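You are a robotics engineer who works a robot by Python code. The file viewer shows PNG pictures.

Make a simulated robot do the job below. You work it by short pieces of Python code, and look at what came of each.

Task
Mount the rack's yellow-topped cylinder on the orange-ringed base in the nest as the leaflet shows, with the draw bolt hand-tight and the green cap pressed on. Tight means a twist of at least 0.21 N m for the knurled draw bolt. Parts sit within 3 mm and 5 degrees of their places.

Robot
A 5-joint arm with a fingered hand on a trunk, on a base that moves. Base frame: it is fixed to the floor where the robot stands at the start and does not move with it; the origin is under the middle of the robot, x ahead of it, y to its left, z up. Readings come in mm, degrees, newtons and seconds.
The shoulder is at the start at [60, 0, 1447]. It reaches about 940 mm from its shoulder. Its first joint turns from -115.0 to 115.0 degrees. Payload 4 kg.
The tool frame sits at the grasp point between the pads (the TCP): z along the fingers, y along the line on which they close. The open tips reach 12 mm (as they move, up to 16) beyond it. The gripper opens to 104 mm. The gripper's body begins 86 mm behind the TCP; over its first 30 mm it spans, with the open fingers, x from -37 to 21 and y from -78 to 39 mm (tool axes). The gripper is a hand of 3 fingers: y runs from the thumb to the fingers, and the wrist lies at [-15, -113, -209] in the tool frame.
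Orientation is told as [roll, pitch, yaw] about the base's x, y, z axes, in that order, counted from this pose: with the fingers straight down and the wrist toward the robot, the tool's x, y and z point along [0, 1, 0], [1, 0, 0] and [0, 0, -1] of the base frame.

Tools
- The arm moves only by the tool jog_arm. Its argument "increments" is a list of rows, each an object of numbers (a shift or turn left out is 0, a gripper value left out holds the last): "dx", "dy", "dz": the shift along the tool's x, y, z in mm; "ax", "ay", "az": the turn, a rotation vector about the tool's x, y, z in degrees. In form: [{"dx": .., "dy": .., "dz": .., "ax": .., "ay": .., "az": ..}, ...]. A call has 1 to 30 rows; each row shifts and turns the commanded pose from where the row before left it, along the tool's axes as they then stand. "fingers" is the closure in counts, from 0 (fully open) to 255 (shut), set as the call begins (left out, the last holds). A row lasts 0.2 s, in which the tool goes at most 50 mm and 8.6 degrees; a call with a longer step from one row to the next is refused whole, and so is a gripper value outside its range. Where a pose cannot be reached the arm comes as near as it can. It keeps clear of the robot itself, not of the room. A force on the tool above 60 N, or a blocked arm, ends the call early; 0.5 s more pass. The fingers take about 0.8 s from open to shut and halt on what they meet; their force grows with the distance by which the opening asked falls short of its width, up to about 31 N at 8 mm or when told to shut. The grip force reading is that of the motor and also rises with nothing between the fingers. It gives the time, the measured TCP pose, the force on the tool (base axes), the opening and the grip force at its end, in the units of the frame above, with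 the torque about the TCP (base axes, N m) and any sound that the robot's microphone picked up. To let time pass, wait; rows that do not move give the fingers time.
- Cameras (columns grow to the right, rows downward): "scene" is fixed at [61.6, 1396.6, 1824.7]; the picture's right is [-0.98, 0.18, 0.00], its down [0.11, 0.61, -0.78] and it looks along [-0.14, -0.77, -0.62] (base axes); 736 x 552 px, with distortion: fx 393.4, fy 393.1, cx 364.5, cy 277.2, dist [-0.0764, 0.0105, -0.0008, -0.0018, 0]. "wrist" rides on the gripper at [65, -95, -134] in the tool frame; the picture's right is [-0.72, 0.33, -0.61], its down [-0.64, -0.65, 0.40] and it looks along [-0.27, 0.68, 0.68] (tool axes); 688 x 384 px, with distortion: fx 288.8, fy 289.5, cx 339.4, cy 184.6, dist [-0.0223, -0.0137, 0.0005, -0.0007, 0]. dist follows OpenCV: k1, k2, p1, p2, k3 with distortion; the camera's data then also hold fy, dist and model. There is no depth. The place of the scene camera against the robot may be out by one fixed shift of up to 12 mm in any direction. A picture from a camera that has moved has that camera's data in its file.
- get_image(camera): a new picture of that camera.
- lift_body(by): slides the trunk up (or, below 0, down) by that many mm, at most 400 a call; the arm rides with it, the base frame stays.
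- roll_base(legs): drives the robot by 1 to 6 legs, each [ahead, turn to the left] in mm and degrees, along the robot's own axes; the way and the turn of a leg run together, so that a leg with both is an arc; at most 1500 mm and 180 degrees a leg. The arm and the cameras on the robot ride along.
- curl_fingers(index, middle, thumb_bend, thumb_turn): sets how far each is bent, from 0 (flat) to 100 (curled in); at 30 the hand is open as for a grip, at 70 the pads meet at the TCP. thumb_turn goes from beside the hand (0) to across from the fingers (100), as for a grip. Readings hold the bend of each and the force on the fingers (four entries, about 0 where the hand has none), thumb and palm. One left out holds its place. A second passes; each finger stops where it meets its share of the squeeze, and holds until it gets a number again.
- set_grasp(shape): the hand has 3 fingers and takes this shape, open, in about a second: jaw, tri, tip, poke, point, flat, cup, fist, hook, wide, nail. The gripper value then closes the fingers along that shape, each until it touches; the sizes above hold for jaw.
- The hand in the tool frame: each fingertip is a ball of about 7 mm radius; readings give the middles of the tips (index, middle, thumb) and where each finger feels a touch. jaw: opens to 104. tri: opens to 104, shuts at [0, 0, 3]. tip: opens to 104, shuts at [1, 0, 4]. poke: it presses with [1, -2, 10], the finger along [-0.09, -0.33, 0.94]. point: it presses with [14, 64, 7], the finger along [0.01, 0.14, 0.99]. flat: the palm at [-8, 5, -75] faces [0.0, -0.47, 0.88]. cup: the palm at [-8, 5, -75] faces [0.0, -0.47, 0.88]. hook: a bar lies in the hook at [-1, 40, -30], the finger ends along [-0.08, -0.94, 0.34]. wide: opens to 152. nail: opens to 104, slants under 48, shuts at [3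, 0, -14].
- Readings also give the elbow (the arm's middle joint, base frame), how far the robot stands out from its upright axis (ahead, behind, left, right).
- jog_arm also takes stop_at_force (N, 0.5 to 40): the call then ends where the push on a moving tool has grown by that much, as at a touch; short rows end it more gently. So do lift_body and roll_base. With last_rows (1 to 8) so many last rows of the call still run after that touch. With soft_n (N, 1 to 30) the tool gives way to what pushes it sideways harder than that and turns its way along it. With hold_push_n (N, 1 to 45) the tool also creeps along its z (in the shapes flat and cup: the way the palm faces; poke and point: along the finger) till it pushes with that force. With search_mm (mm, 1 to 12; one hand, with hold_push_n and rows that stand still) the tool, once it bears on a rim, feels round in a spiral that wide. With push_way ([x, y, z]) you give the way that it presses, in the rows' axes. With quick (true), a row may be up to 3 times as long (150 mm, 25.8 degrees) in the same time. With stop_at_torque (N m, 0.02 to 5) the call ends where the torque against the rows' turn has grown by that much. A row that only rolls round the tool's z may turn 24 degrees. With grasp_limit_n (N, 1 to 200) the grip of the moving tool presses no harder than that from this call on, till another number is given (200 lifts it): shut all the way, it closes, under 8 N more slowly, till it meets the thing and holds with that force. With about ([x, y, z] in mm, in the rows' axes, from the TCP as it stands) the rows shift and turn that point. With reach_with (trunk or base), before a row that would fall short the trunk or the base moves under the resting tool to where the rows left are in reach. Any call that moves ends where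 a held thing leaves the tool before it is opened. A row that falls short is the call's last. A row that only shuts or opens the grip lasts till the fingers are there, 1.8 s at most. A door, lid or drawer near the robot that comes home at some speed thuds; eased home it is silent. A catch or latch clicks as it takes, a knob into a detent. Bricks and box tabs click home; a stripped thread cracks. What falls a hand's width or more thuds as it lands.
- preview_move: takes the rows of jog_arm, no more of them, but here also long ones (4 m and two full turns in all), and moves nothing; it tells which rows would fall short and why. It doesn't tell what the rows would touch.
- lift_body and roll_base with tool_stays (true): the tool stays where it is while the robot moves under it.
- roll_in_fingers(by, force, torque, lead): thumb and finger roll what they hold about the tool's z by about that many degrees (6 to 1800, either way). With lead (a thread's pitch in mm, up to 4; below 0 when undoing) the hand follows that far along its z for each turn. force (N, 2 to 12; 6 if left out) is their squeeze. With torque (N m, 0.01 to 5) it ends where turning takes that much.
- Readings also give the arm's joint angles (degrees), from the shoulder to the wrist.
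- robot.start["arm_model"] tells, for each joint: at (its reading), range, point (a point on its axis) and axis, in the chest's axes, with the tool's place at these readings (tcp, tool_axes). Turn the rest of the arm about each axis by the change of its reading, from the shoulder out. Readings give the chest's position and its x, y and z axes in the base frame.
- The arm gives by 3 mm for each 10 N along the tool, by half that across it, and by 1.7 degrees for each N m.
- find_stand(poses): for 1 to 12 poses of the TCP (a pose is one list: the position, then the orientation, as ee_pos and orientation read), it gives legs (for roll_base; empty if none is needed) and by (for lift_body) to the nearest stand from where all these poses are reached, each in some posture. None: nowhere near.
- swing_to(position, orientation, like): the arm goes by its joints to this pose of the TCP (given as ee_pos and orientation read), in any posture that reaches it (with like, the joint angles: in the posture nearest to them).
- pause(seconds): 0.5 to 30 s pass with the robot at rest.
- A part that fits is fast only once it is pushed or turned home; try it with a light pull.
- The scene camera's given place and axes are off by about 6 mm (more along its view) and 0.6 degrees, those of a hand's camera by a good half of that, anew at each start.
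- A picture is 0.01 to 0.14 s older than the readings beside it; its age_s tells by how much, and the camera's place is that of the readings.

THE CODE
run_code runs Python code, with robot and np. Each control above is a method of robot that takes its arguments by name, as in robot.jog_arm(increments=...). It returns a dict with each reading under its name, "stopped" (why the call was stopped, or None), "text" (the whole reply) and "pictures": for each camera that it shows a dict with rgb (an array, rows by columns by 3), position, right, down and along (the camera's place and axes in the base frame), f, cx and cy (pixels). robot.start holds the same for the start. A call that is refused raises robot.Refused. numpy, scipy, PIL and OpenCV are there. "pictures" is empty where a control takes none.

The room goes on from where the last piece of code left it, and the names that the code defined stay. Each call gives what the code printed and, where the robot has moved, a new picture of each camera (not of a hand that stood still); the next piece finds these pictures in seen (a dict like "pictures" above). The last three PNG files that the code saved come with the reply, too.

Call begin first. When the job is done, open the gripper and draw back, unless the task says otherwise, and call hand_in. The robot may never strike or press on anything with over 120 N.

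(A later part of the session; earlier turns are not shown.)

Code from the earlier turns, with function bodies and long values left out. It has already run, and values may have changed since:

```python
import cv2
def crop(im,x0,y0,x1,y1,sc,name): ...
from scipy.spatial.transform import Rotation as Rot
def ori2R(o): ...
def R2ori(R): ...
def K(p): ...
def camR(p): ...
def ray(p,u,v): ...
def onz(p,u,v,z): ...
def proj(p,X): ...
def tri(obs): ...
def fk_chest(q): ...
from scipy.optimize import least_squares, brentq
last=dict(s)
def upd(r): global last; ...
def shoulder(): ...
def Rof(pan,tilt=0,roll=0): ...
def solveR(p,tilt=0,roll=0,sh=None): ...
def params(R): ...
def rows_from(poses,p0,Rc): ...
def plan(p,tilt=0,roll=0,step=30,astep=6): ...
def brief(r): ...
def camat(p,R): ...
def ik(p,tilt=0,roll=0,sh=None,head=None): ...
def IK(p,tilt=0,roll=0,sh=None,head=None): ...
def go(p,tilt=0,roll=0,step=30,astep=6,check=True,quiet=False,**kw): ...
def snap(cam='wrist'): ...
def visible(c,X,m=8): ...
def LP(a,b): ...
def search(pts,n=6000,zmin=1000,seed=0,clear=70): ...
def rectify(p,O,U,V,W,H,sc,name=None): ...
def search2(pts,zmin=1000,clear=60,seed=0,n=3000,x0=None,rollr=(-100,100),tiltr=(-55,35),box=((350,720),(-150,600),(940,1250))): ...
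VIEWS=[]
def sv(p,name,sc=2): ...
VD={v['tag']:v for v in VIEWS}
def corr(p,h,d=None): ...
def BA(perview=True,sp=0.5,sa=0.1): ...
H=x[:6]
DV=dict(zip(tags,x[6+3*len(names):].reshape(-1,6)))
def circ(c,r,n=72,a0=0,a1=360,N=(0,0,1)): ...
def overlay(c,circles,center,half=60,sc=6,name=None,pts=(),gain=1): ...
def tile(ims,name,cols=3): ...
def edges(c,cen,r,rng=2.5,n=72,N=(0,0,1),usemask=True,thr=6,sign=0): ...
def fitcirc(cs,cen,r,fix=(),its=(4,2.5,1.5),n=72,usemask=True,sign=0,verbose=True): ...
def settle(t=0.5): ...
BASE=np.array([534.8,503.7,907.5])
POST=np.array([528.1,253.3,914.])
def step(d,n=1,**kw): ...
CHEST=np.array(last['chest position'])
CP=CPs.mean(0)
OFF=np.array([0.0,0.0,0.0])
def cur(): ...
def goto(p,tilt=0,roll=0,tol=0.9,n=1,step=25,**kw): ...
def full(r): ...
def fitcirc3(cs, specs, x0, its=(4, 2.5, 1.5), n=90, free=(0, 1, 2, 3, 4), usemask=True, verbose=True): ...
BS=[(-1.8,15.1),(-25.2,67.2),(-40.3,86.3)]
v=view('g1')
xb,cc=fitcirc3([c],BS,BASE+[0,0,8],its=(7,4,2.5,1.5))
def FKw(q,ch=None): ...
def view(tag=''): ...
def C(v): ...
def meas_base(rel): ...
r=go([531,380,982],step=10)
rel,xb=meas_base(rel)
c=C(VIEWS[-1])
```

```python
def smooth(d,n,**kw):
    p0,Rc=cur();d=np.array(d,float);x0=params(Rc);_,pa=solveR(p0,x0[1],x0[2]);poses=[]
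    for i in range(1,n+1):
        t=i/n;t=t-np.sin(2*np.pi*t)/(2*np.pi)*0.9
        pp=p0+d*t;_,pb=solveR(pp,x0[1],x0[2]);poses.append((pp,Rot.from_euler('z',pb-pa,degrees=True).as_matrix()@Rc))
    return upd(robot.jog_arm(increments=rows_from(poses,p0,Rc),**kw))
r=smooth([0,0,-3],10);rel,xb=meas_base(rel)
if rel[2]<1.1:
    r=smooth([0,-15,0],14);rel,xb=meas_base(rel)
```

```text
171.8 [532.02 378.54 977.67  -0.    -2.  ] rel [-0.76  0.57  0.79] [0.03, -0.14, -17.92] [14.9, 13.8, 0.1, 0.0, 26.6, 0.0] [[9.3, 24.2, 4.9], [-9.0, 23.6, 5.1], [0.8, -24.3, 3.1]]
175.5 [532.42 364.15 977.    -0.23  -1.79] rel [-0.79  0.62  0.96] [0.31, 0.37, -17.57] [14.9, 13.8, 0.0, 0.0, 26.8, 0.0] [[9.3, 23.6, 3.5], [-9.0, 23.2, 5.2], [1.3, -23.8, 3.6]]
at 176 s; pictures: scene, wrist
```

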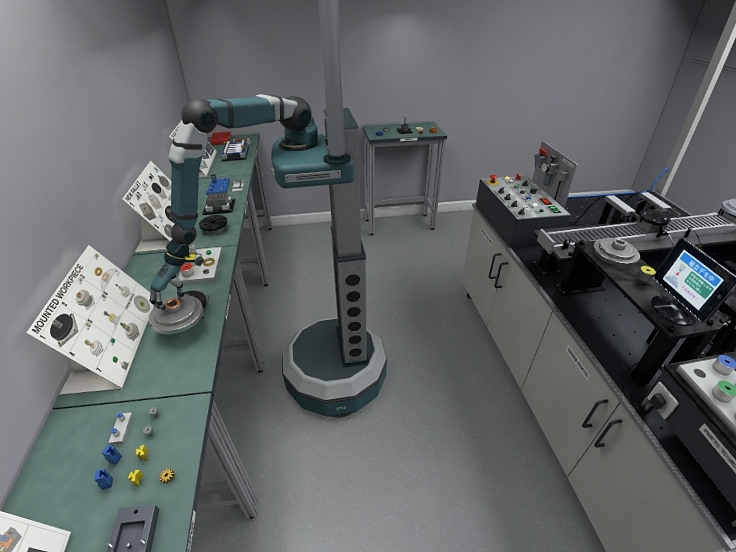

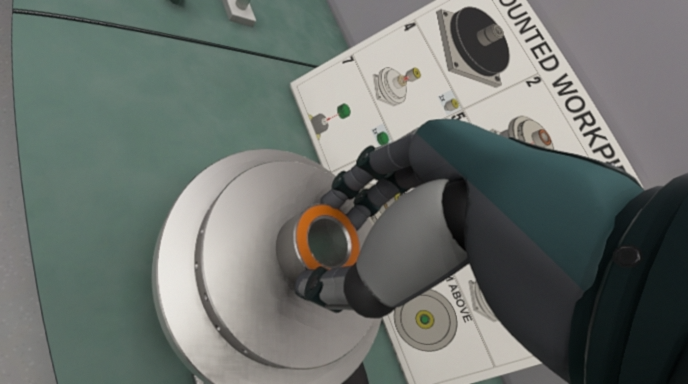

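```python
def ease(t):
    t=np.clip(t,0,1);return t-np.sin(2*np.pi*t)/(2*np.pi)*0.9
p0,Rc=cur();sh=shoulder();poses=[]
for i in range(1,31):
    a=6.2*ease(i/16);dz=-73*ease((i-4)/26);Rz=Rot.from_euler('z',a,degrees=True).as_matrix()
    poses.append((sh+Rz@(p0-sh)+[0,0,dz],Rz@Rc))
print(poses[15][0],poses[-1][0],np.linalg.norm(poses[15][0][:2]-POST[:2]))
r=upd(robot.jog_arm(increments=rows_from(poses,p0,Rc)));full(r)
rel,xb=meas_base(rel)
```

```text
[489.22014078 412.67220118 946.90625744] [489.22014078 412.67220118 905.09616573] 164.0461580235259
time_s: 181.6
ee_pos: [490.4, 414.1, 908.4]
orientation: [-0.2, -0.1, 42.7]
contact_force: [1.4, 0.4, -6.4]
moment: [-0.07, 0.04, 0.01]
finger_gap: 34.5
grasp_force: 31.0
shape: tri
bend: [53.0, 54.0, 55.0, 100.0]
finger forces: [15.7, 15.3, 0.0, 0.0, 27.4, 0.1]
fingertips: [[9.5, 28.0, 3.8], [-9.9, 26.9, 4.3], [0.4, -27.8, 2.5]]
touch: [[9.4, 24.4, 3.7], [-9.2, 23.8, 3.8], [1.2, -22.6, 3.3]]
joint angles: [-42.5, 83.9, 0.0, 78.9, 0.0, -20.0, -0.4]
elbow: [311.3, 228.8, 1448.5]
joints allow a turn about the tool's z of: [0.0, 0.0]
trunk travel left (down, up): [-960.0, 30.0]
robot x, y, heading: [-0.2, 2.7, -0.2]
stands out: [549.0, 286.0, 465.0, 326.0]
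chest position: [1.3, 0.3, 1447.4]
chest axes: [[1.0, -0.0001, -0.0007], [0.0001, 1.0, -0.0006], [0.0007, 0.0006, 1.0]]
182.1 [491.76 414.04 908.21   0.14  -0.44] rel [-1.01  1.    0.73] [2.15, 0.32, -6.03] [16.0, 15.6, 0.1, 0.0, 27.3, 0.0] [[8.9, 24.6, 4.2], [-8.8, 23.5, 3.4], [0.8, -23.1, 2.5]]
at 182 s; pictures: scene, wrist
```

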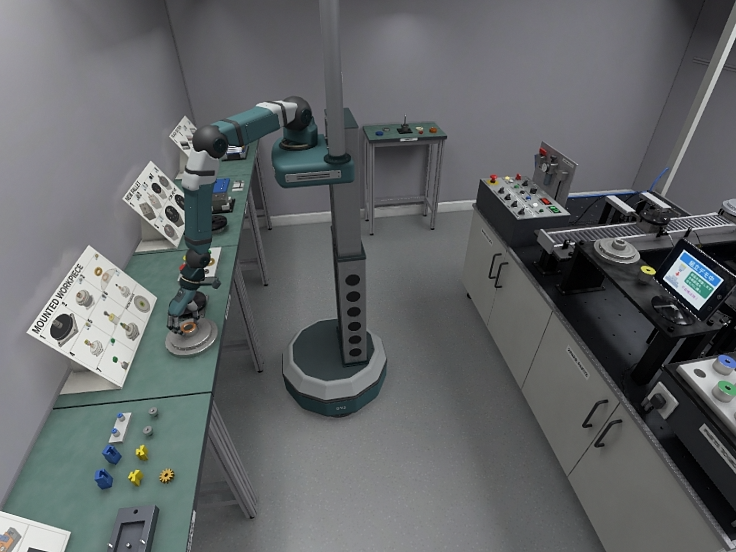

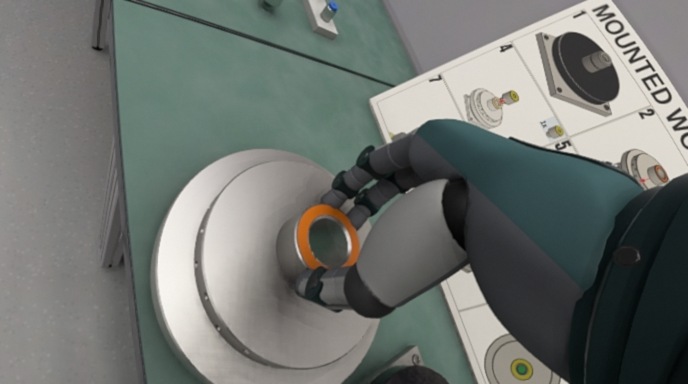

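```python
r=smooth([-0.5,0,-2],5);print(settle()['mean force'])
upd(robot.jog_arm(increments=[{},{},{},{}],fingers=85))
c=C(view('b2'));xb,cc=fitcirc3([c],BS,[491,414,907.5],free=(0,1));print(c['p'])
r=goto([xb[0]-0.3,xb[1]-0.3,894.2],step=3,stop_at_force=4);print(last['mean force'],last['finger forces'])
r=upd(robot.jog_arm(increments=[{},{},{},{},{},{}],fingers=255));print(r['mean force'],r['finger forces'],r['fingertips'])
rel,xb=meas_base(np.array([0,0,-13.5]))
r=smooth([0,0,14],30);rel,xb=meas_base(rel);print(last['ee_pos'])
```

```text
[2.69, 2.48, -3.98]
[490.74 413.53 907.5    0.     0.  ] n [55, 44, 51] mad 0.48
[489.01434097 412.81223637 909.28119227]
{'stopped': "stopped in row 5: the force on the tool changed by as much as was asked; the commanded pose now lies on the row's line, as far along as the tool got", 'ee_pos': [490.7, 414.2, 896.0], 'orientation': [-0.2, -0.3, 42.8], 'contact_force': [-0.5, -0.1, 1.4], 'moment': [-0.01, -0.08, 0.03], 'finger_gap': 68.2, 'grasp_force': 0.0, 'joint angles': [-42.5, 86.2, 0.0, 76.4, 0.0, -19.7, -0.4]}
[-0.03, 0.02, -0.18] [0.1, 1.7, 0.0, 0.0, 0.1, 0.0]
[0.28, -0.01, 2.8] [16.3, 14.2, 0.1, 0.0, 32.4, 0.1] [[9.5, 27.4, 3.9], [-8.4, 26.9, 4.4], [-0.3, -28.4, 2.3]]
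191.8 [490.69 413.12 908.26   0.34  -0.55] rel [ -0.16   0.13 -11.95] [0.08, -0.36, 3.18] [16.6, 14.2, 0.0, 0.0, 32.0, 0.0] [[8.4, 25.2, 3.9], [-7.1, 23.2, 4.0], [0.6, -24.6, 2.8]]
199.1 [490.46 413.52 918.35  -0.5   -2.13] rel [ 0.25 -0.27 -8.89] [0.11, -0.35, -17.47] [14.7, 13.9, 0.0, 0.0, 27.5, 0.0] [[7.4, 24.4, 4.3], [-7.5, 22.9, 4.3], [-0.4, -24.7, 3.1]]
[489.8, 413.9, 909.6]
at 199 s; pictures: scene, wrist
```

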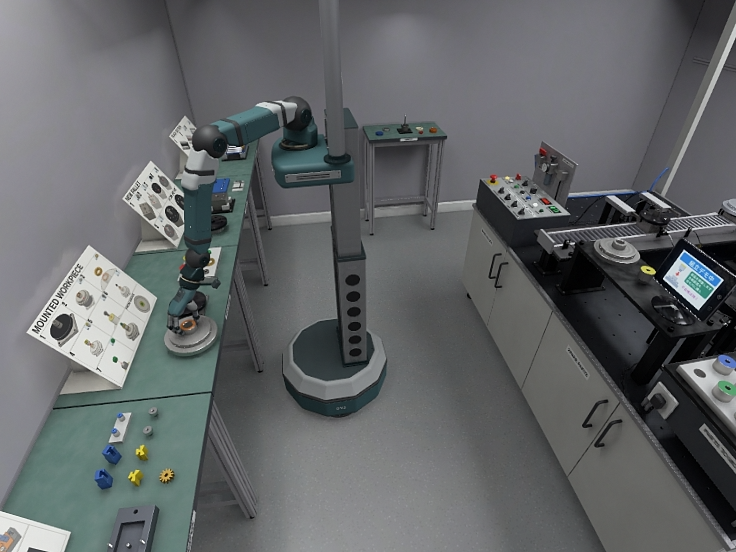

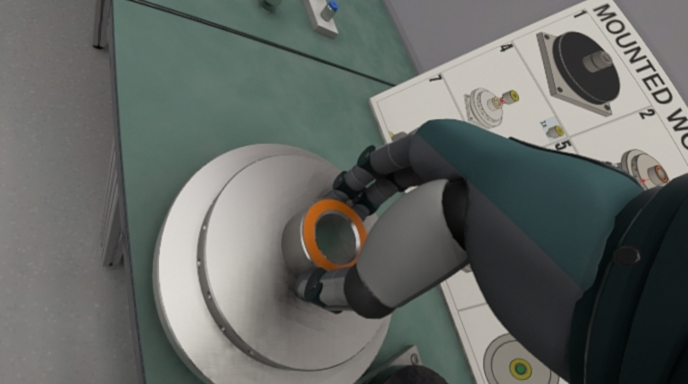

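```python
r=smooth([0,0,15],20);rel,xb=meas_base(rel)
if rel[2]<-6:
    r=smooth([0,0,922.5+57.5-xb[2]],30);rel,xb=meas_base(rel)
```

```text
203.9 [489.37 414.32 932.1   -0.54  -2.41] rel [ 0.39 -0.26 -8.58] [0.35, 0.07, -17.58] [14.7, 13.9, 0.0, 0.0, 27.5, 0.0] [[8.3, 24.4, 3.5], [-7.5, 23.4, 4.4], [0.3, -24.0, 3.0]]
210.8 [490.31 413.67 980.88  -0.54  -2.38] rel [ 0.33 -0.33 -8.17] [0.12, 0.01, -17.41] [14.8, 13.9, 0.0, 0.0, 27.3, 0.1] [[8.6, 24.1, 4.3], [-6.6, 22.6, 3.9], [-0.3, -23.7, 3.7]]
at 211 s; pictures: scene, wrist
```

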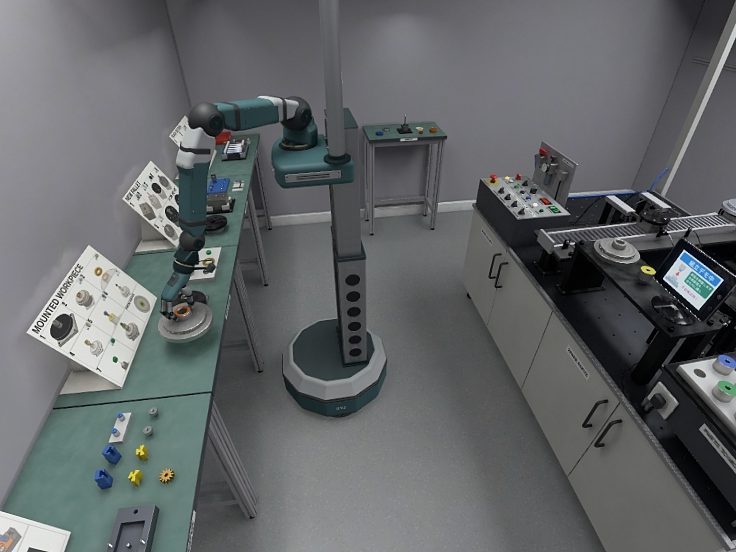

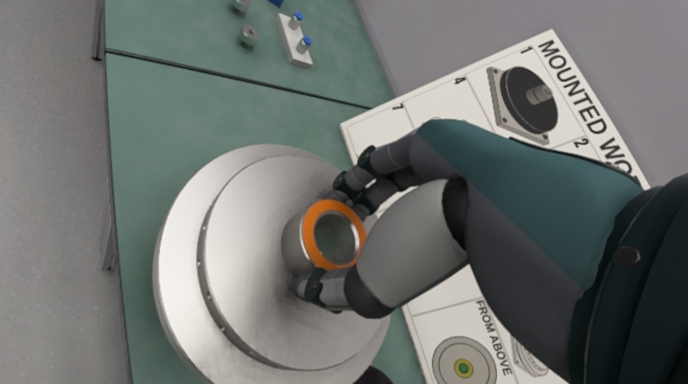

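```python
TB=np.array([0.25,-0.6])
def base_bottom(xb):
    N=Rot.from_rotvec(np.radians([xb[3]-TB[0],xb[4]-TB[1],0])).apply([0,0,1.]);return xb[:3]-57.5*N
b=base_bottom(xb);d=np.r_[POST[:2]-b[:2],0];print(b,d)
r=smooth(d*0.5,24);rel,xb=meas_base(rel)
b=base_bottom(xb);d=np.r_[POST[:2]-b[:2],0]
r=smooth(d,24);rel,xb=meas_base(rel);print(base_bottom(xb),POST)
```

```text
[492.10221829 412.88128231 923.41253388] [  35.99778171 -159.58128231    0.        ]
216.1 [506.25 333.69 979.6   -0.83  -2.58] rel [ 0.37 -0.26 -7.76] [0.18, -0.25, -17.72] [14.8, 13.9, 0.0, 0.0, 27.3, 0.0] [[7.4, 23.9, 3.8], [-7.6, 23.4, 4.0], [-0.2, -23.5, 3.2]]
221.9 [528.18 254.98 979.53  -0.79  -2.3 ] rel [ 0.4  -0.15 -7.4 ] [-0.31, -0.02, -17.59] [14.9, 14.2, 0.0, 0.0, 27.4, 0.1] [[8.8, 23.4, 3.9], [-8.1, 22.8, 3.5], [-0.4, -24.7, 2.7]]
[529.88318502 253.93033347 922.06260412] [528.1 253.3 914. ]
at 222 s; pictures: scene, wrist
```

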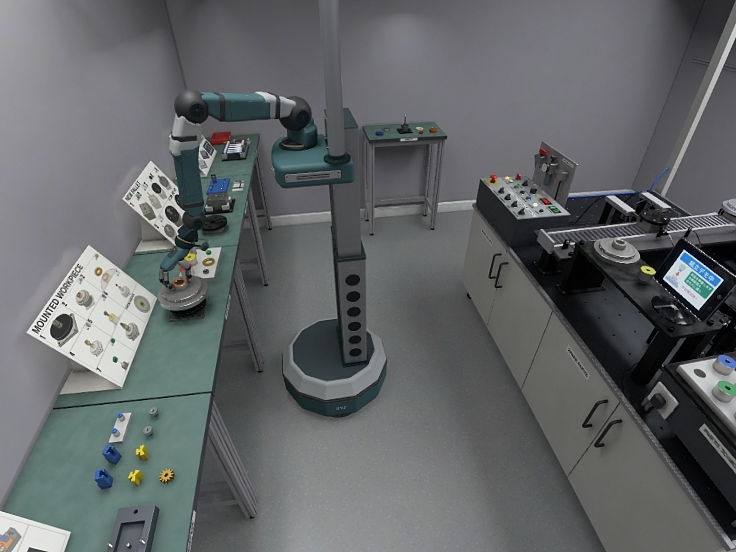

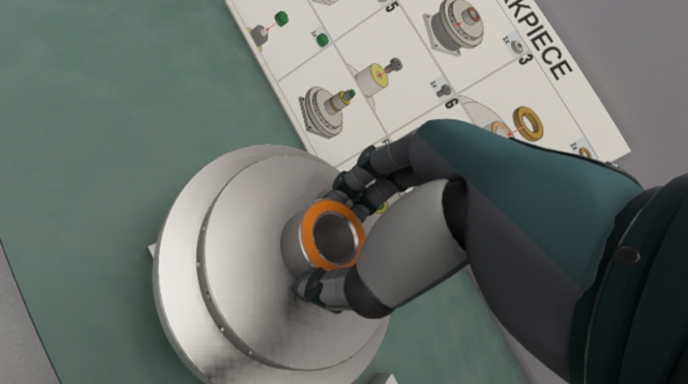

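```python
r=smooth([-1.5,-0.5,-4],8);rel,xb=meas_base(rel);print(base_bottom(xb))
for i in range(4):
    r=smooth([0,0,-3],6);rel,xb=meas_base(rel);print(np.round(base_bottom(xb),1),last['moment'])
    if last['mean force'][2]>-11: break
```

```text
224.0 [525.84 254.22 975.27  -1.04  -2.27] rel [ 0.46 -0.03 -7.07] [0.11, 0.13, -17.34] [14.9, 14.1, 0.1, 0.1, 27.4, 0.1] [[7.8, 23.3, 4.1], [-8.3, 23.0, 4.3], [0.6, -24.7, 3.2]]
[527.50828842 252.93007129 917.81346971]
225.8 [526.16 254.33 972.6   -1.02  -2.34] rel [ 0.43 -0.14 -7.21] [0.33, 0.39, -18.09] [14.9, 14.2, 0.0, 0.1, 27.4, 0.0] [[8.4, 25.1, 3.3], [-7.6, 22.9, 3.8], [0.2, -23.9, 2.6]]
[527.9 253.1 915.1] [-0.05, 0.01, -0.02]
227.7 [526.14 253.99 967.9   -1.05  -2.49] rel [ 0.42 -0.1  -7.06] [0.37, -0.01, -17.33] [14.9, 14.2, 0.0, 0.0, 27.3, 0.0] [[8.2, 23.4, 3.2], [-7.7, 22.8, 4.5], [0.1, -24.3, 2.8]]
[528.  252.7 910.4] [-0.02, -0.01, 0.03]
229.6 [525.9  253.96 965.76  -1.04  -2.42] rel [ 0.38 -0.15 -7.03] [-0.16, -0.17, -17.71] [14.8, 14.2, 0.1, 0.0, 27.3, 0.0] [[8.5, 23.7, 3.8], [-8.0, 23.4, 4.6], [0.3, -24.2, 3.2]]
[527.7 252.7 908.3] [-0.04, -0.02, 0.04]
231.4 [526.29 254.34 962.31  -0.85  -2.54] rel [ 0.25 -0.2  -6.8 ] [0.2, 0.01, -17.77] [14.8, 14.2, 0.0, 0.0, 27.3, 0.0] [[7.9, 25.0, 3.9], [-8.2, 23.0, 4.1], [-0.3, -23.8, 3.1]]
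[528.2 253.2 904.8] [-0.01, -0.02, 0.0]
at 231 s; pictures: scene, wrist
```

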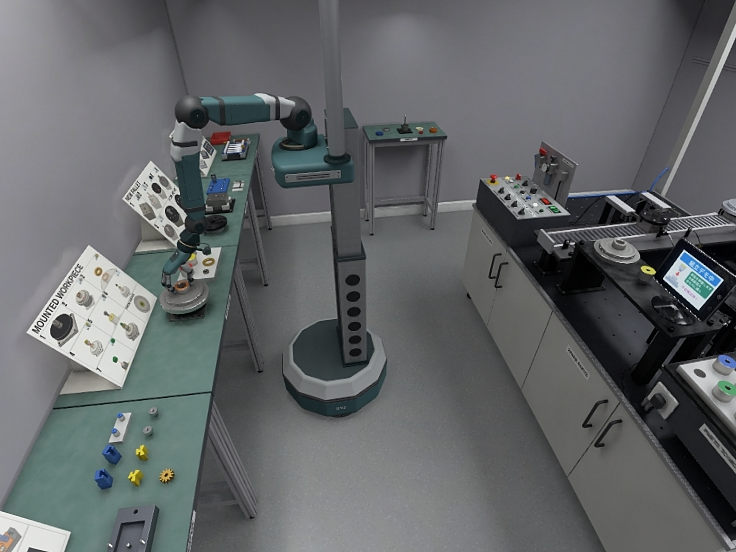

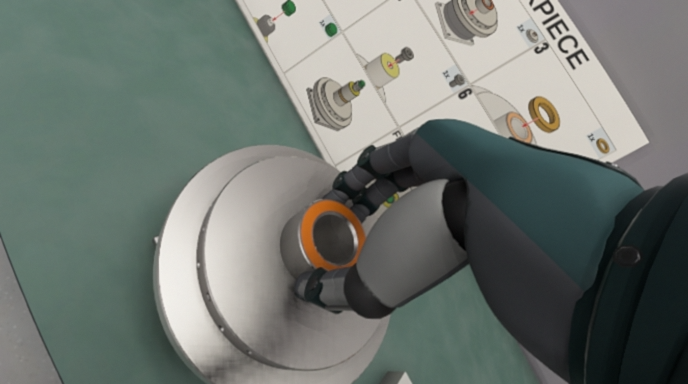

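```python
for i in range(8):
    r=smooth([0.25,-0.1,-4],6);rel,xb=meas_base(rel);print(np.round(base_bottom(xb),1),last['moment'])
    if last['mean force'][2]>-4: break
```

```text
233.5 [525.53 253.57 958.2   -0.8   -3.  ] rel [ 0.34 -0.32 -6.43] [0.28, 0.35, -17.6] [14.8, 14.3, 0.0, 0.1, 27.4, 0.1] [[7.1, 24.2, 3.8], [-8.0, 23.4, 4.5], [0.1, -24.3, 3.2]]
[527.9 252.5 900.8] [-0.02, 0.0, -0.01]
235.5 [526.34 253.08 954.11  -0.72  -2.87] rel [ 0.3  -0.27 -6.25] [0.08, 0.36, -17.76] [14.9, 14.2, 0.0, 0.0, 27.5, 0.0] [[7.8, 24.0, 3.7], [-7.5, 23.1, 3.5], [-0.1, -24.4, 3.3]]
[528.6 252.1 896.7] [-0.01, 0.01, -0.01]
237.2 [525.76 253.43 949.7   -0.51  -3.07] rel [ 0.28 -0.23 -6.12] [0.37, 0.17, -17.62] [15.1, 14.5, 0.0, 0.1, 27.0, 0.1] [[8.4, 23.6, 3.7], [-7.9, 23.3, 4.2], [0.3, -24.0, 3.8]]
[528.2 252.7 892.3] [0.02, 0.0, 0.01]
239.3 [526.06 253.39 944.69  -0.55  -2.73] rel [ 0.22 -0.17 -5.85] [0.2, 0.39, -17.49] [15.0, 14.1, 0.0, 0.0, 27.3, 0.0] [[7.6, 23.6, 3.9], [-7.7, 23.3, 3.9], [0.2, -23.0, 3.5]]
[528.2 252.6 887.2] [-0.02, -0.01, 0.01]
241.1 [526.9  252.77 941.79   0.15  -1.33] rel [-0.02  0.38 -5.87] [2.26, 0.71, -13.83] [16.7, 15.2, 0.0, 0.0, 27.3, 0.0] [[8.8, 24.6, 4.9], [-7.4, 22.9, 3.8], [0.5, -23.3, 3.0]]
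[527.6 252.7 884.3] [-0.04, 0.14, -0.01]
243.1 [527.74 252.37 942.14   0.13  -0.72] rel [-0.13  0.52 -6.5 ] [2.29, 1.31, -5.33] [17.4, 15.6, 0.0, 0.0, 28.3, 0.1] [[8.4, 24.1, 4.5], [-8.0, 23.1, 4.6], [-0.5, -24.1, 2.4]]
[527.9 252.3 884.6] [-0.08, 0.15, 0.0]
245.0 [527.1  252.47 942.14   0.1   -0.59] rel [-0.04  0.54 -7.15] [0.23, 1.45, 4.85] [17.2, 15.6, 0.0, 0.0, 30.3, 0.1] [[9.6, 24.1, 3.6], [-7.2, 23.2, 4.6], [0.0, -24.1, 3.9]]
[527.1 252.3 884.6] [-0.06, 0.17, 0.0]
at 245 s; pictures: scene, wrist
```

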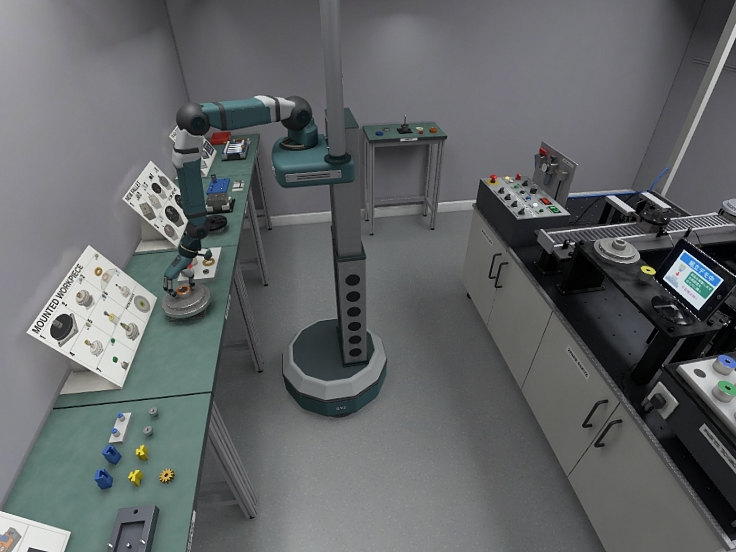

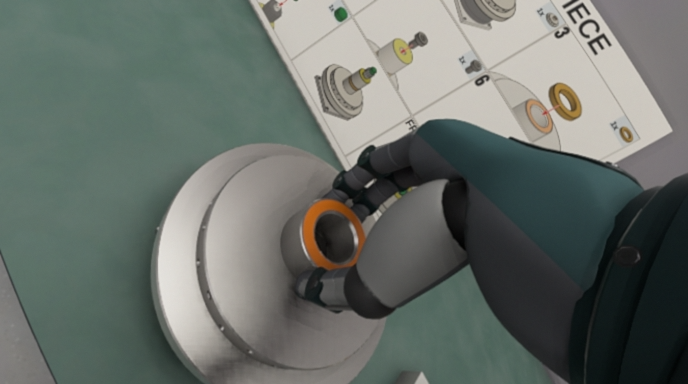

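```python
r=smooth([0,0,1.5],3)
upd(robot.jog_arm(increments=[{},{},{},{}],fingers=60))
r=go([527.5,252.5,1000],step=12,quiet=True)
r=go([590,215,1030],8,0,quiet=True);c1=C(view('s1'))
xb,cc=fitcirc3([c1],BS,[527.5,252.5,941.5])
overlay(c1,cc+[(POST,14.3)],xb[:3],40,10,'a.png',gain=1.6)
r=go([520,170,1010],0,0,quiet=True);c2=C(view('s2'))
xb,cc=fitcirc3([c1,c2],BS,[527.5,252.5,941.5]);overlay(c2,cc,xb[:3],140,3,'b.png');
```

```text
[528.25 253.04 942.55  -0.37   1.  ] n [49, 86, 76] mad 0.24
[526.87 253.13 942.47  -0.27  -0.45] n [53, 89, 76, 64, 87, 90] mad 0.27
at 254 s; pictures: scene, wrist, a.png, b.png
```

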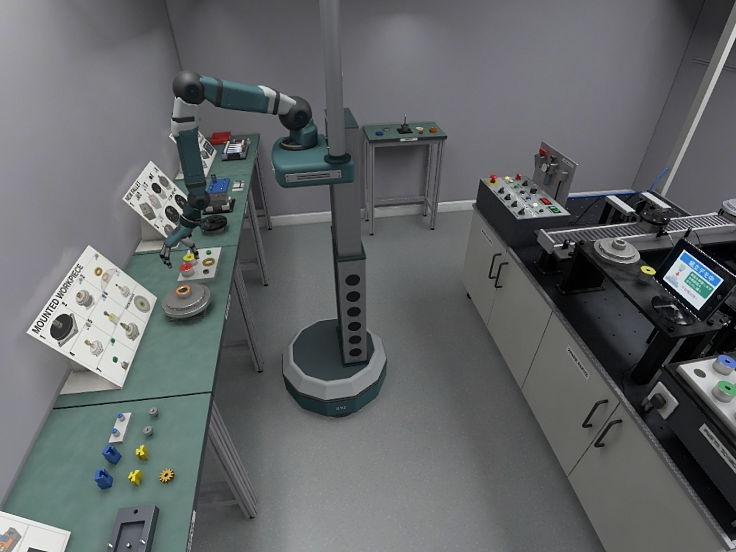

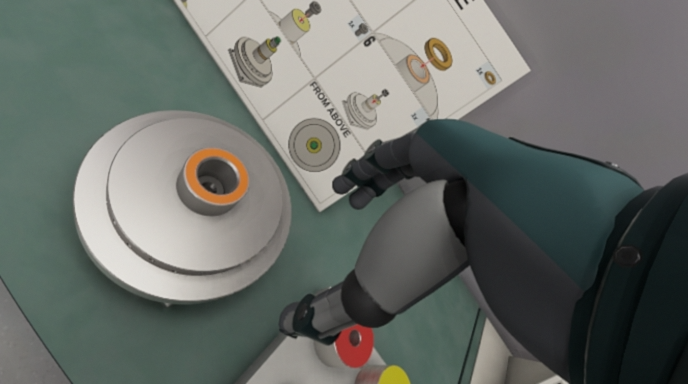

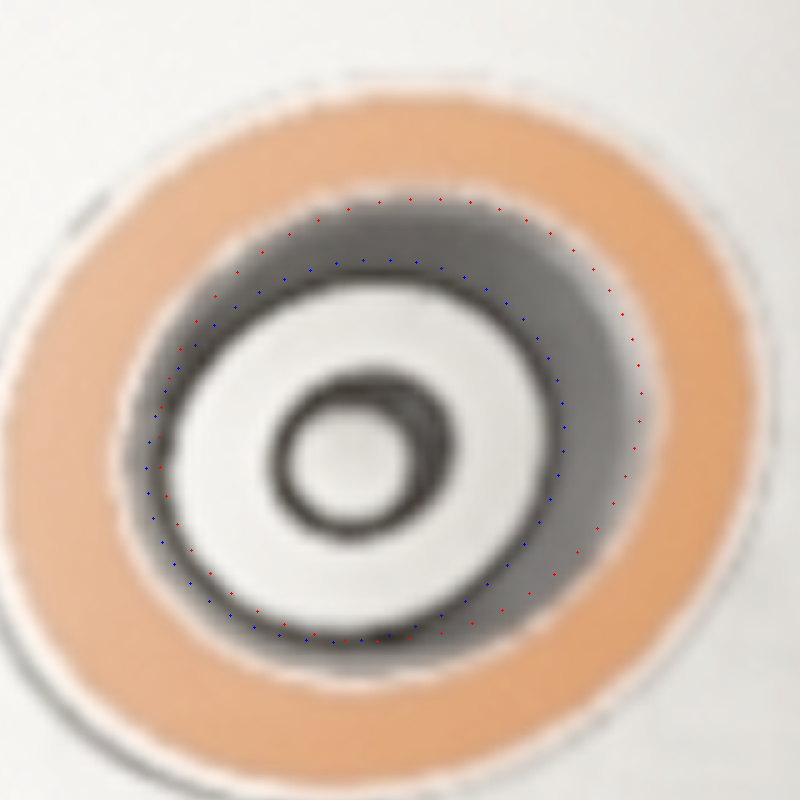

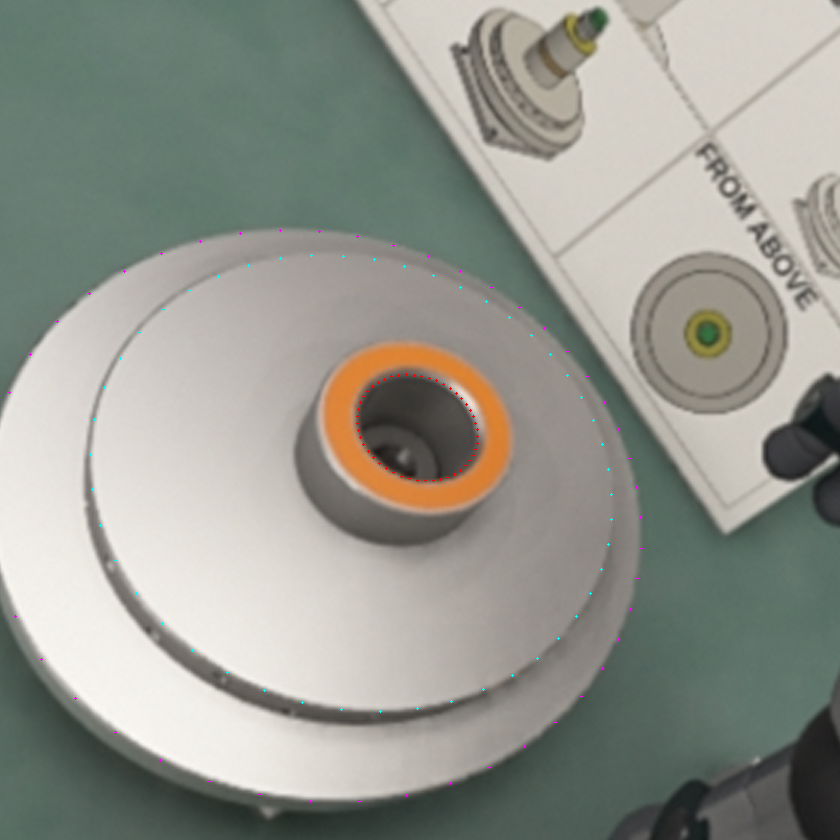

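```python
def toolcam(v):
    c=camat(np.zeros(3),np.eye(3));c['rgb']=v['rgb'];return corr(c,H)
ims=[]
for t,xx in (('tri130',8.7),('nail130',0.9),('nail190',1.8)):
    c=toolcam(VD[t]);im=rectify(c,np.array([xx,-70,-70.]),np.array([0,1,0.]),np.array([0,0,1.]),150,90,6)
    im=(255*(im/255.)**(1/1.6)).astype(np.uint8).copy()
    for y in range(-70,80,10): cv2.line(im,((y+70)*6,0),((y+70)*6,540),(255,255,0) if y==0 else (0,120,255),1);cv2.putText(im,str(y),((y+70)*6+2,12),0,.4,(255,0,0))
    for z in range(-70,20,10): cv2.line(im,(0,(z+70)*6),(900,(z+70)*6),(255,255,0) if z==0 else (0,120,255),1);cv2.putText(im,str(z),(2,(z+70)*6+12),0,.4,(255,0,0))
    ims.append(im)
tile(ims,'a.png',2)
```

```text
at 254 s; pictures: a.png
```

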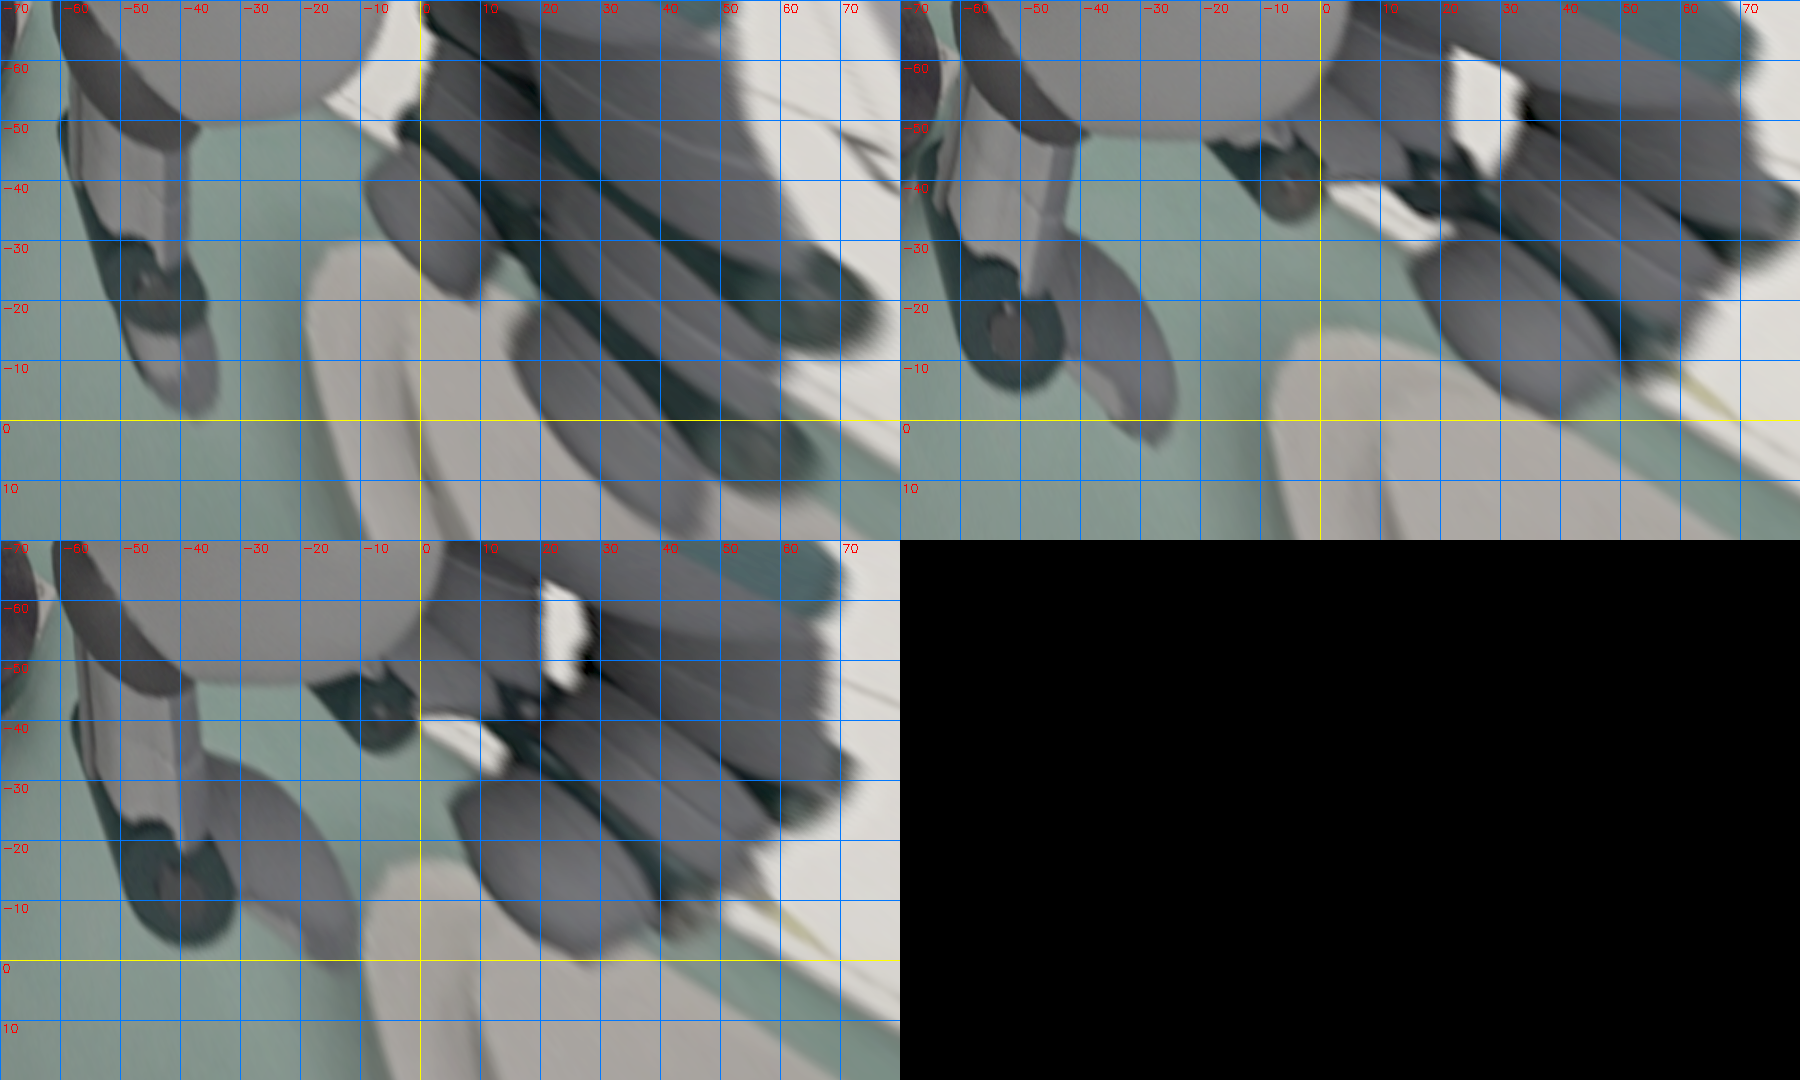

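```python
r=go([540,170,1100],0,0)
r=upd(robot.roll_base(legs=[[20,0],[0,90],[-320,0],[0,-90]]));full(r)
```

```text
{'stopped': None, 'ee_pos': [539.2, 169.3, 1099.4], 'orientation': [-0.1, -0.1, 17.9], 'contact_force': [1.3, -0.1, 0.9], 'moment': [0.01, 0.03, 0.02], 'finger_gap': 78.6, 'grasp_force': 0.1, 'joint angles': [-17.7, 48.2, 0.0, 118.8, 0.0, -24.1, -0.3]}
time_s: 265.3
ee_pos: [565.2, -152.4, 1098.1]
orientation: [-0.1, 0.0, 17.3]
contact_force: [-0.5, 0.4, -0.4]
moment: [0.02, 0.02, -0.02]
finger_gap: 78.6
grasp_force: 0.0
shape: tri
bend: [39.0, 39.0, 41.0, 98.0]
finger forces: [0.0, 0.1, 0.1, 0.0, 0.1, 0.0]
fingertips: [[9.0, 46.8, 4.2], [-8.3, 47.6, 4.1], [0.7, -47.0, 3.4]]
joint angles: [-17.8, 48.3, 0.0, 118.6, 0.0, -24.0, -0.2]
elbow: [348.3, -233.5, 1644.8]
trunk travel left (down, up): [-960.0, 30.0]
robot x, y, heading: [25.3, -313.3, -0.8]
stands out: [614.0, 286.0, 326.0, 326.0]
chest position: [24.0, -315.2, 1446.4]
chest axes: [[0.9999, -0.0119, -0.0001], [0.0119, 0.9999, 0.0], [0.0001, 0.0, 1.0]]
at 265 s; pictures: scene, wrist
```

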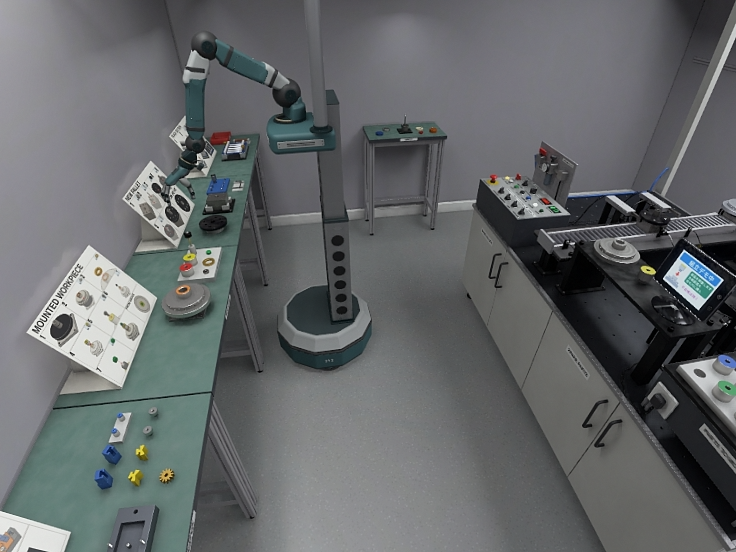

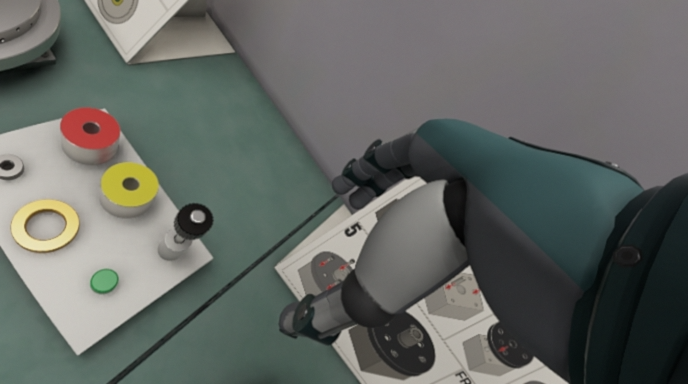

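```python
YEL=np.array([557.8,-6.9,910.]);RING=np.array([486.3,-0.3,881.7]);BUSH=np.array([487.8,66.35,882.65]);CAP=np.array([496,-72.9,884.5]);BOLT=np.array([560.3,-80.9,978.]);AX0=np.array([527.5,253,942.])
c=C(view('m1'))
fitcirc([c],YEL,7.24,fix=(2,3));fitcirc([c],RING,15.4,fix=(2,3));fitcirc([c],BUSH,5.34,fix=(2,3),its=(2.5,1.5))
r=go([486,0,1090],quiet=True);upd(robot.jog_arm(increments=[{}],fingers=100))
r=goto([486.3,-0.3,945]);c=C(view('m2'))
fitcirc([c],YEL,7.24,fix=(2,3));f=fitcirc([c],RING,15.4,fix=(2,3));f2=fitcirc([c],RING,24.4,fix=(2,3));fitcirc([c],BUSH,5.34,fix=(2,3),its=(2.5,1.5));print(c['p'])
overlay(c,[(f[:3],15.4),(f2[:3],24.4),(f[:3]-[0,0,8],24.4)],RING,70,7,'a.png');
```

```text
[557.13  -8.33 910.     7.24] n [72] mad 0.17
[485.66  -1.63 881.7   15.4 ] n [72] mad 0.0
[487.16  65.16 882.65   5.34] n [49] mad 0.11
{'stopped': None, 'ee_pos': [486.5, 0.0, 944.7], 'orientation': [0.1, 0.4, 36.3], 'contact_force': [1.0, 0.4, -0.7], 'moment': [-0.01, 0.01, 0.01], 'finger_gap': 62.7, 'grasp_force': 0.1, 'joint angles': [-37.0, 73.8, 0.0, 102.2, 0.0, -32.8, 0.2]}
Traceback (most recent call last):
  File "code38", line 7, in <module>
    fitcirc([c],YEL,7.24,fix=(2,3));f=fitcirc([c],RING,15.4,fix=(2,3));f2=fitcirc([c],RING,24.4,fix=(2,3));fitcirc([c],BUSH,5.34,fix=(2,3),its=(2.5,1.5));print(c['p'])
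    ~~~~~~~^^^^^^^^^^^^^^^^^^^^^^^^
  File "code18", line 48, in fitcirc
    rr=least_squares(f,x[free],loss='cauchy',f_scale=.4);x[free]=rr.x
  File "code18", line 47, in f
    return np.concatenate([((proj(c,X[i])-e)*nr).sum(1) for c,(i,e,nr) in zip(cs,E) if len(i)])
           ~~~~~~~~~~~~~~^^^^^^^^^^^^^^^^^^^^^^^^^^^^^^^^^^^^^^^^^^^^^^^^^^^^^^^^^^^^^^^^^^^^^^
ValueError: need at least one array to concatenate
at 272 s; pictures: scene, wrist
```

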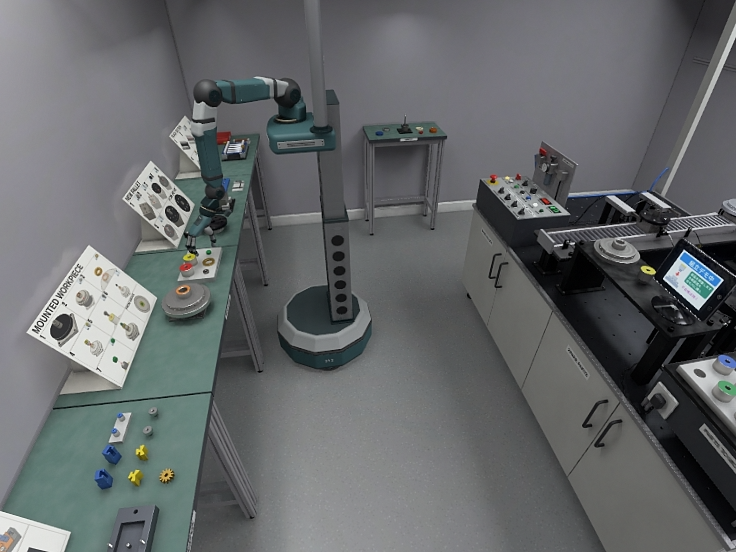

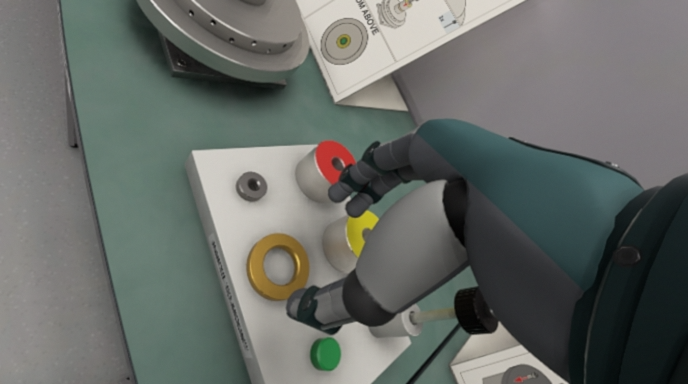

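```python
f=fitcirc([c],RING,15.4,fix=(2,3));f2=fitcirc([c],RING,24.4,fix=(2,3));fb=fitcirc([c],BUSH,5.34,fix=(2,3),its=(2.5,1.5));print(c['p'])
a=overlay(c,[(f[:3],15.4),(f[:3]-[0,0,1],24.5),(f[:3]-[0,0,8],24.5)],RING,45,10)
b=overlay(c,[(fb[:3],5.34),(fb[:3],12),(fb[:3]-[0,0,8],12)],BUSH,25,18)
tile([a,b],'a.png',2)
crop(c['rgb'],190,220,270,384,6,'b.png')
```

```text
[486.55  -1.14 881.7   15.4 ] n [64] mad 0.2
[485.49  -0.67 881.7   24.4 ] n [62] mad 0.45
[487.13  65.54 882.65   5.34] n [60] mad 0.03
[486.00867457   0.0454459  944.70606656]
at 272 s; pictures: a.png, b.png
```

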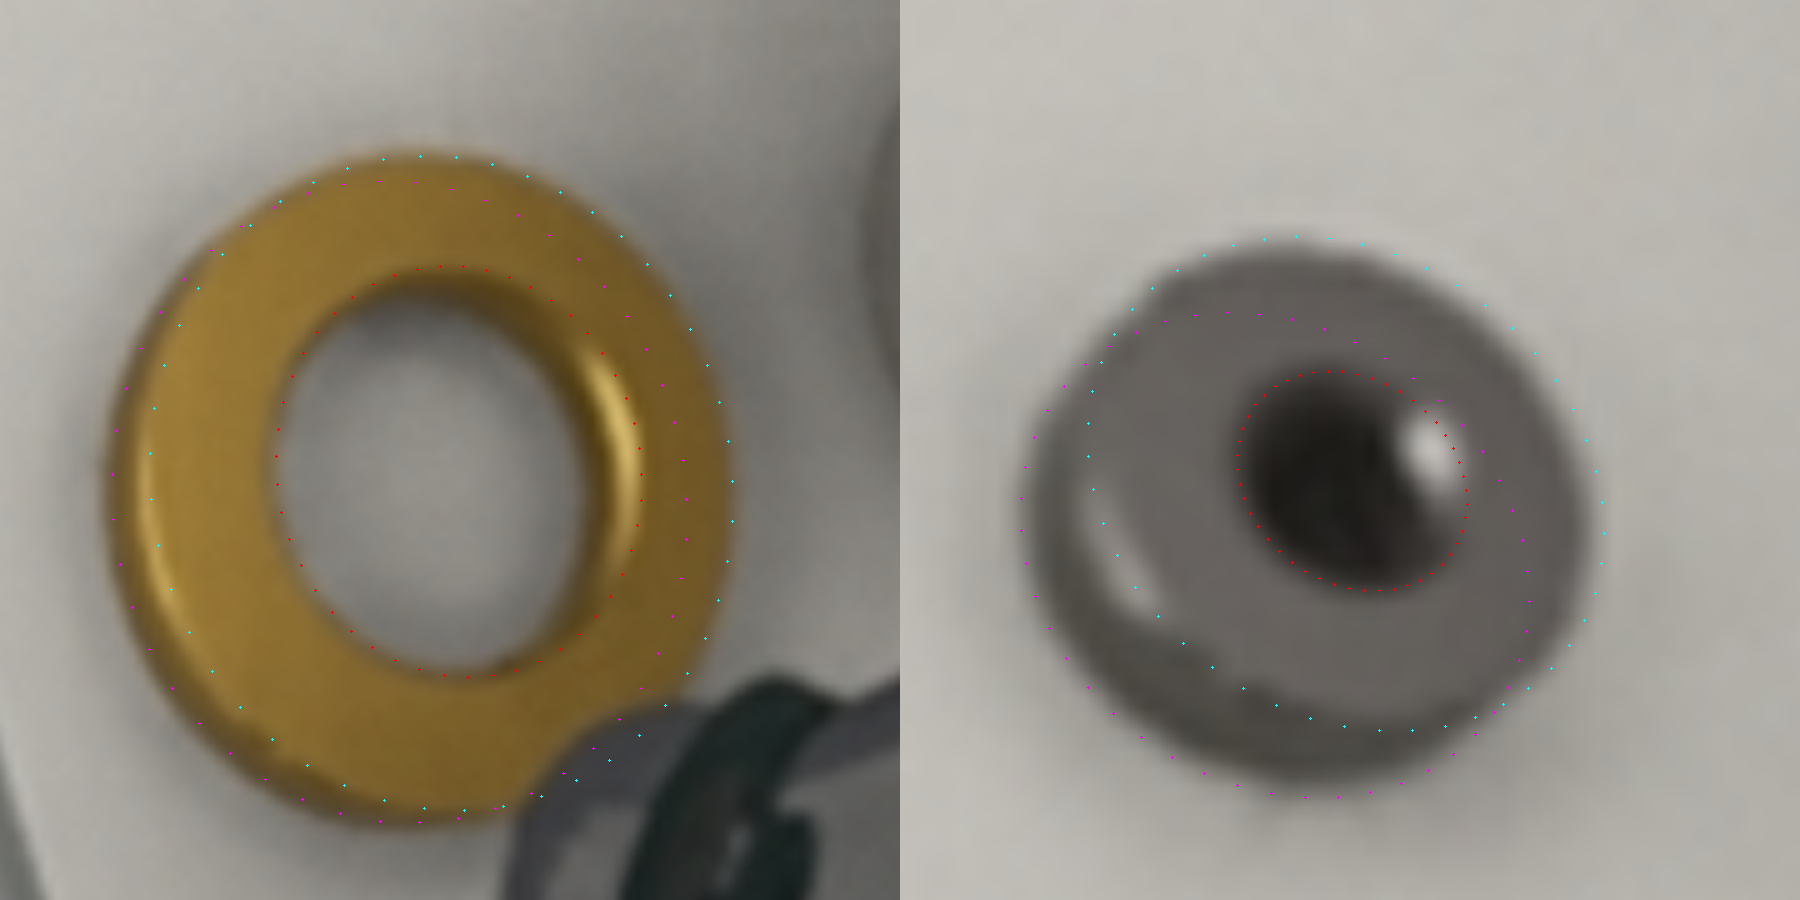

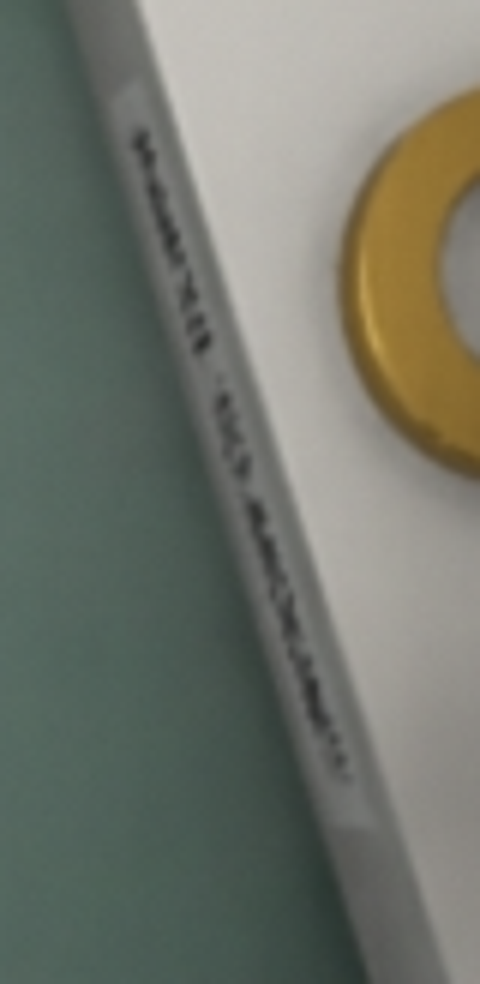

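```python
RING=np.array([486.0,-0.9,881.7])
upd(robot.jog_arm(increments=[{}],fingers=108))
r=goto([486.0,-0.9,896],step=8,stop_at_force=4);print(last['finger forces'])
c=C(view('m3'));f=fitcirc([c],RING,15.4,fix=(2,3));print(c['p'],c['R'].T@(f[:3]-c['p']))
r=step([0,0,-12],12,stop_at_force=2.5);full(r);r=settle();print(r['mean force'],r['finger forces'],r['ee_pos'])
```

```text
{'stopped': None, 'ee_pos': [487.0, -1.6, 896.8], 'orientation': [0.1, 0.0, 36.1], 'contact_force': [0.4, -0.2, 0.0], 'moment': [0.02, 0.03, 0.02], 'finger_gap': 59.6, 'grasp_force': 0.1, 'joint angles': [-36.8, 82.0, 0.0, 95.0, 0.0, -34.0, 0.2]}
[0.0, 0.1, 0.1, 0.1, 0.0, 0.1]
[486.2   -1.22 881.7   15.4 ] n [62] mad 0.22
[486.77452312  -1.04315212 896.13156604] [ 0.22184037 -0.59962639 14.43017627]
time_s: 280.4
ee_pos: [487.8, 0.7, 885.3]
orientation: [-0.1, -0.2, 36.3]
contact_force: [0.6, -0.6, 0.7]
moment: [0.04, -0.02, 0.02]
finger_gap: 59.3
grasp_force: 0.1
shape: tri
bend: [47.0, 47.0, 48.0, 100.0]
finger forces: [0.4, 0.4, 0.0, 0.1, 0.1, 0.0]
fingertips: [[9.1, 36.6, 3.9], [-9.1, 36.8, 3.2], [0.2, -38.2, 3.6]]
touch: [[12.9, 40.1, 12.0], [-12.4, 36.1, 12.0], -]
joint angles: [-36.9, 83.7, 0.0, 93.2, 0.0, -33.9, -0.1]
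elbow: [359.9, -114.1, 1447.8]
joints allow a turn about the tool's z of: [0.0, 0.0]
trunk travel left (down, up): [-960.0, 30.0]
robot x, y, heading: [25.3, -313.3, -0.7]
stands out: [526.0, 286.0, 369.0, 326.0]
chest position: [23.2, -315.1, 1446.4]
chest axes: [[0.9999, -0.0108, 0.0], [0.0108, 0.9999, -0.0001], [0.0, 0.0001, 1.0]]
stopped in row 12: the force on the tool changed by as much as was asked; the commanded pose now lies on the row's line, as far along as the tool got
[0.14, -0.17, 0.91] [0.3, 1.1, 0.0, 0.1, 0.0, 0.1] [487.8, 0.7, 885.3]
at 281 s; pictures: scene, wrist
```

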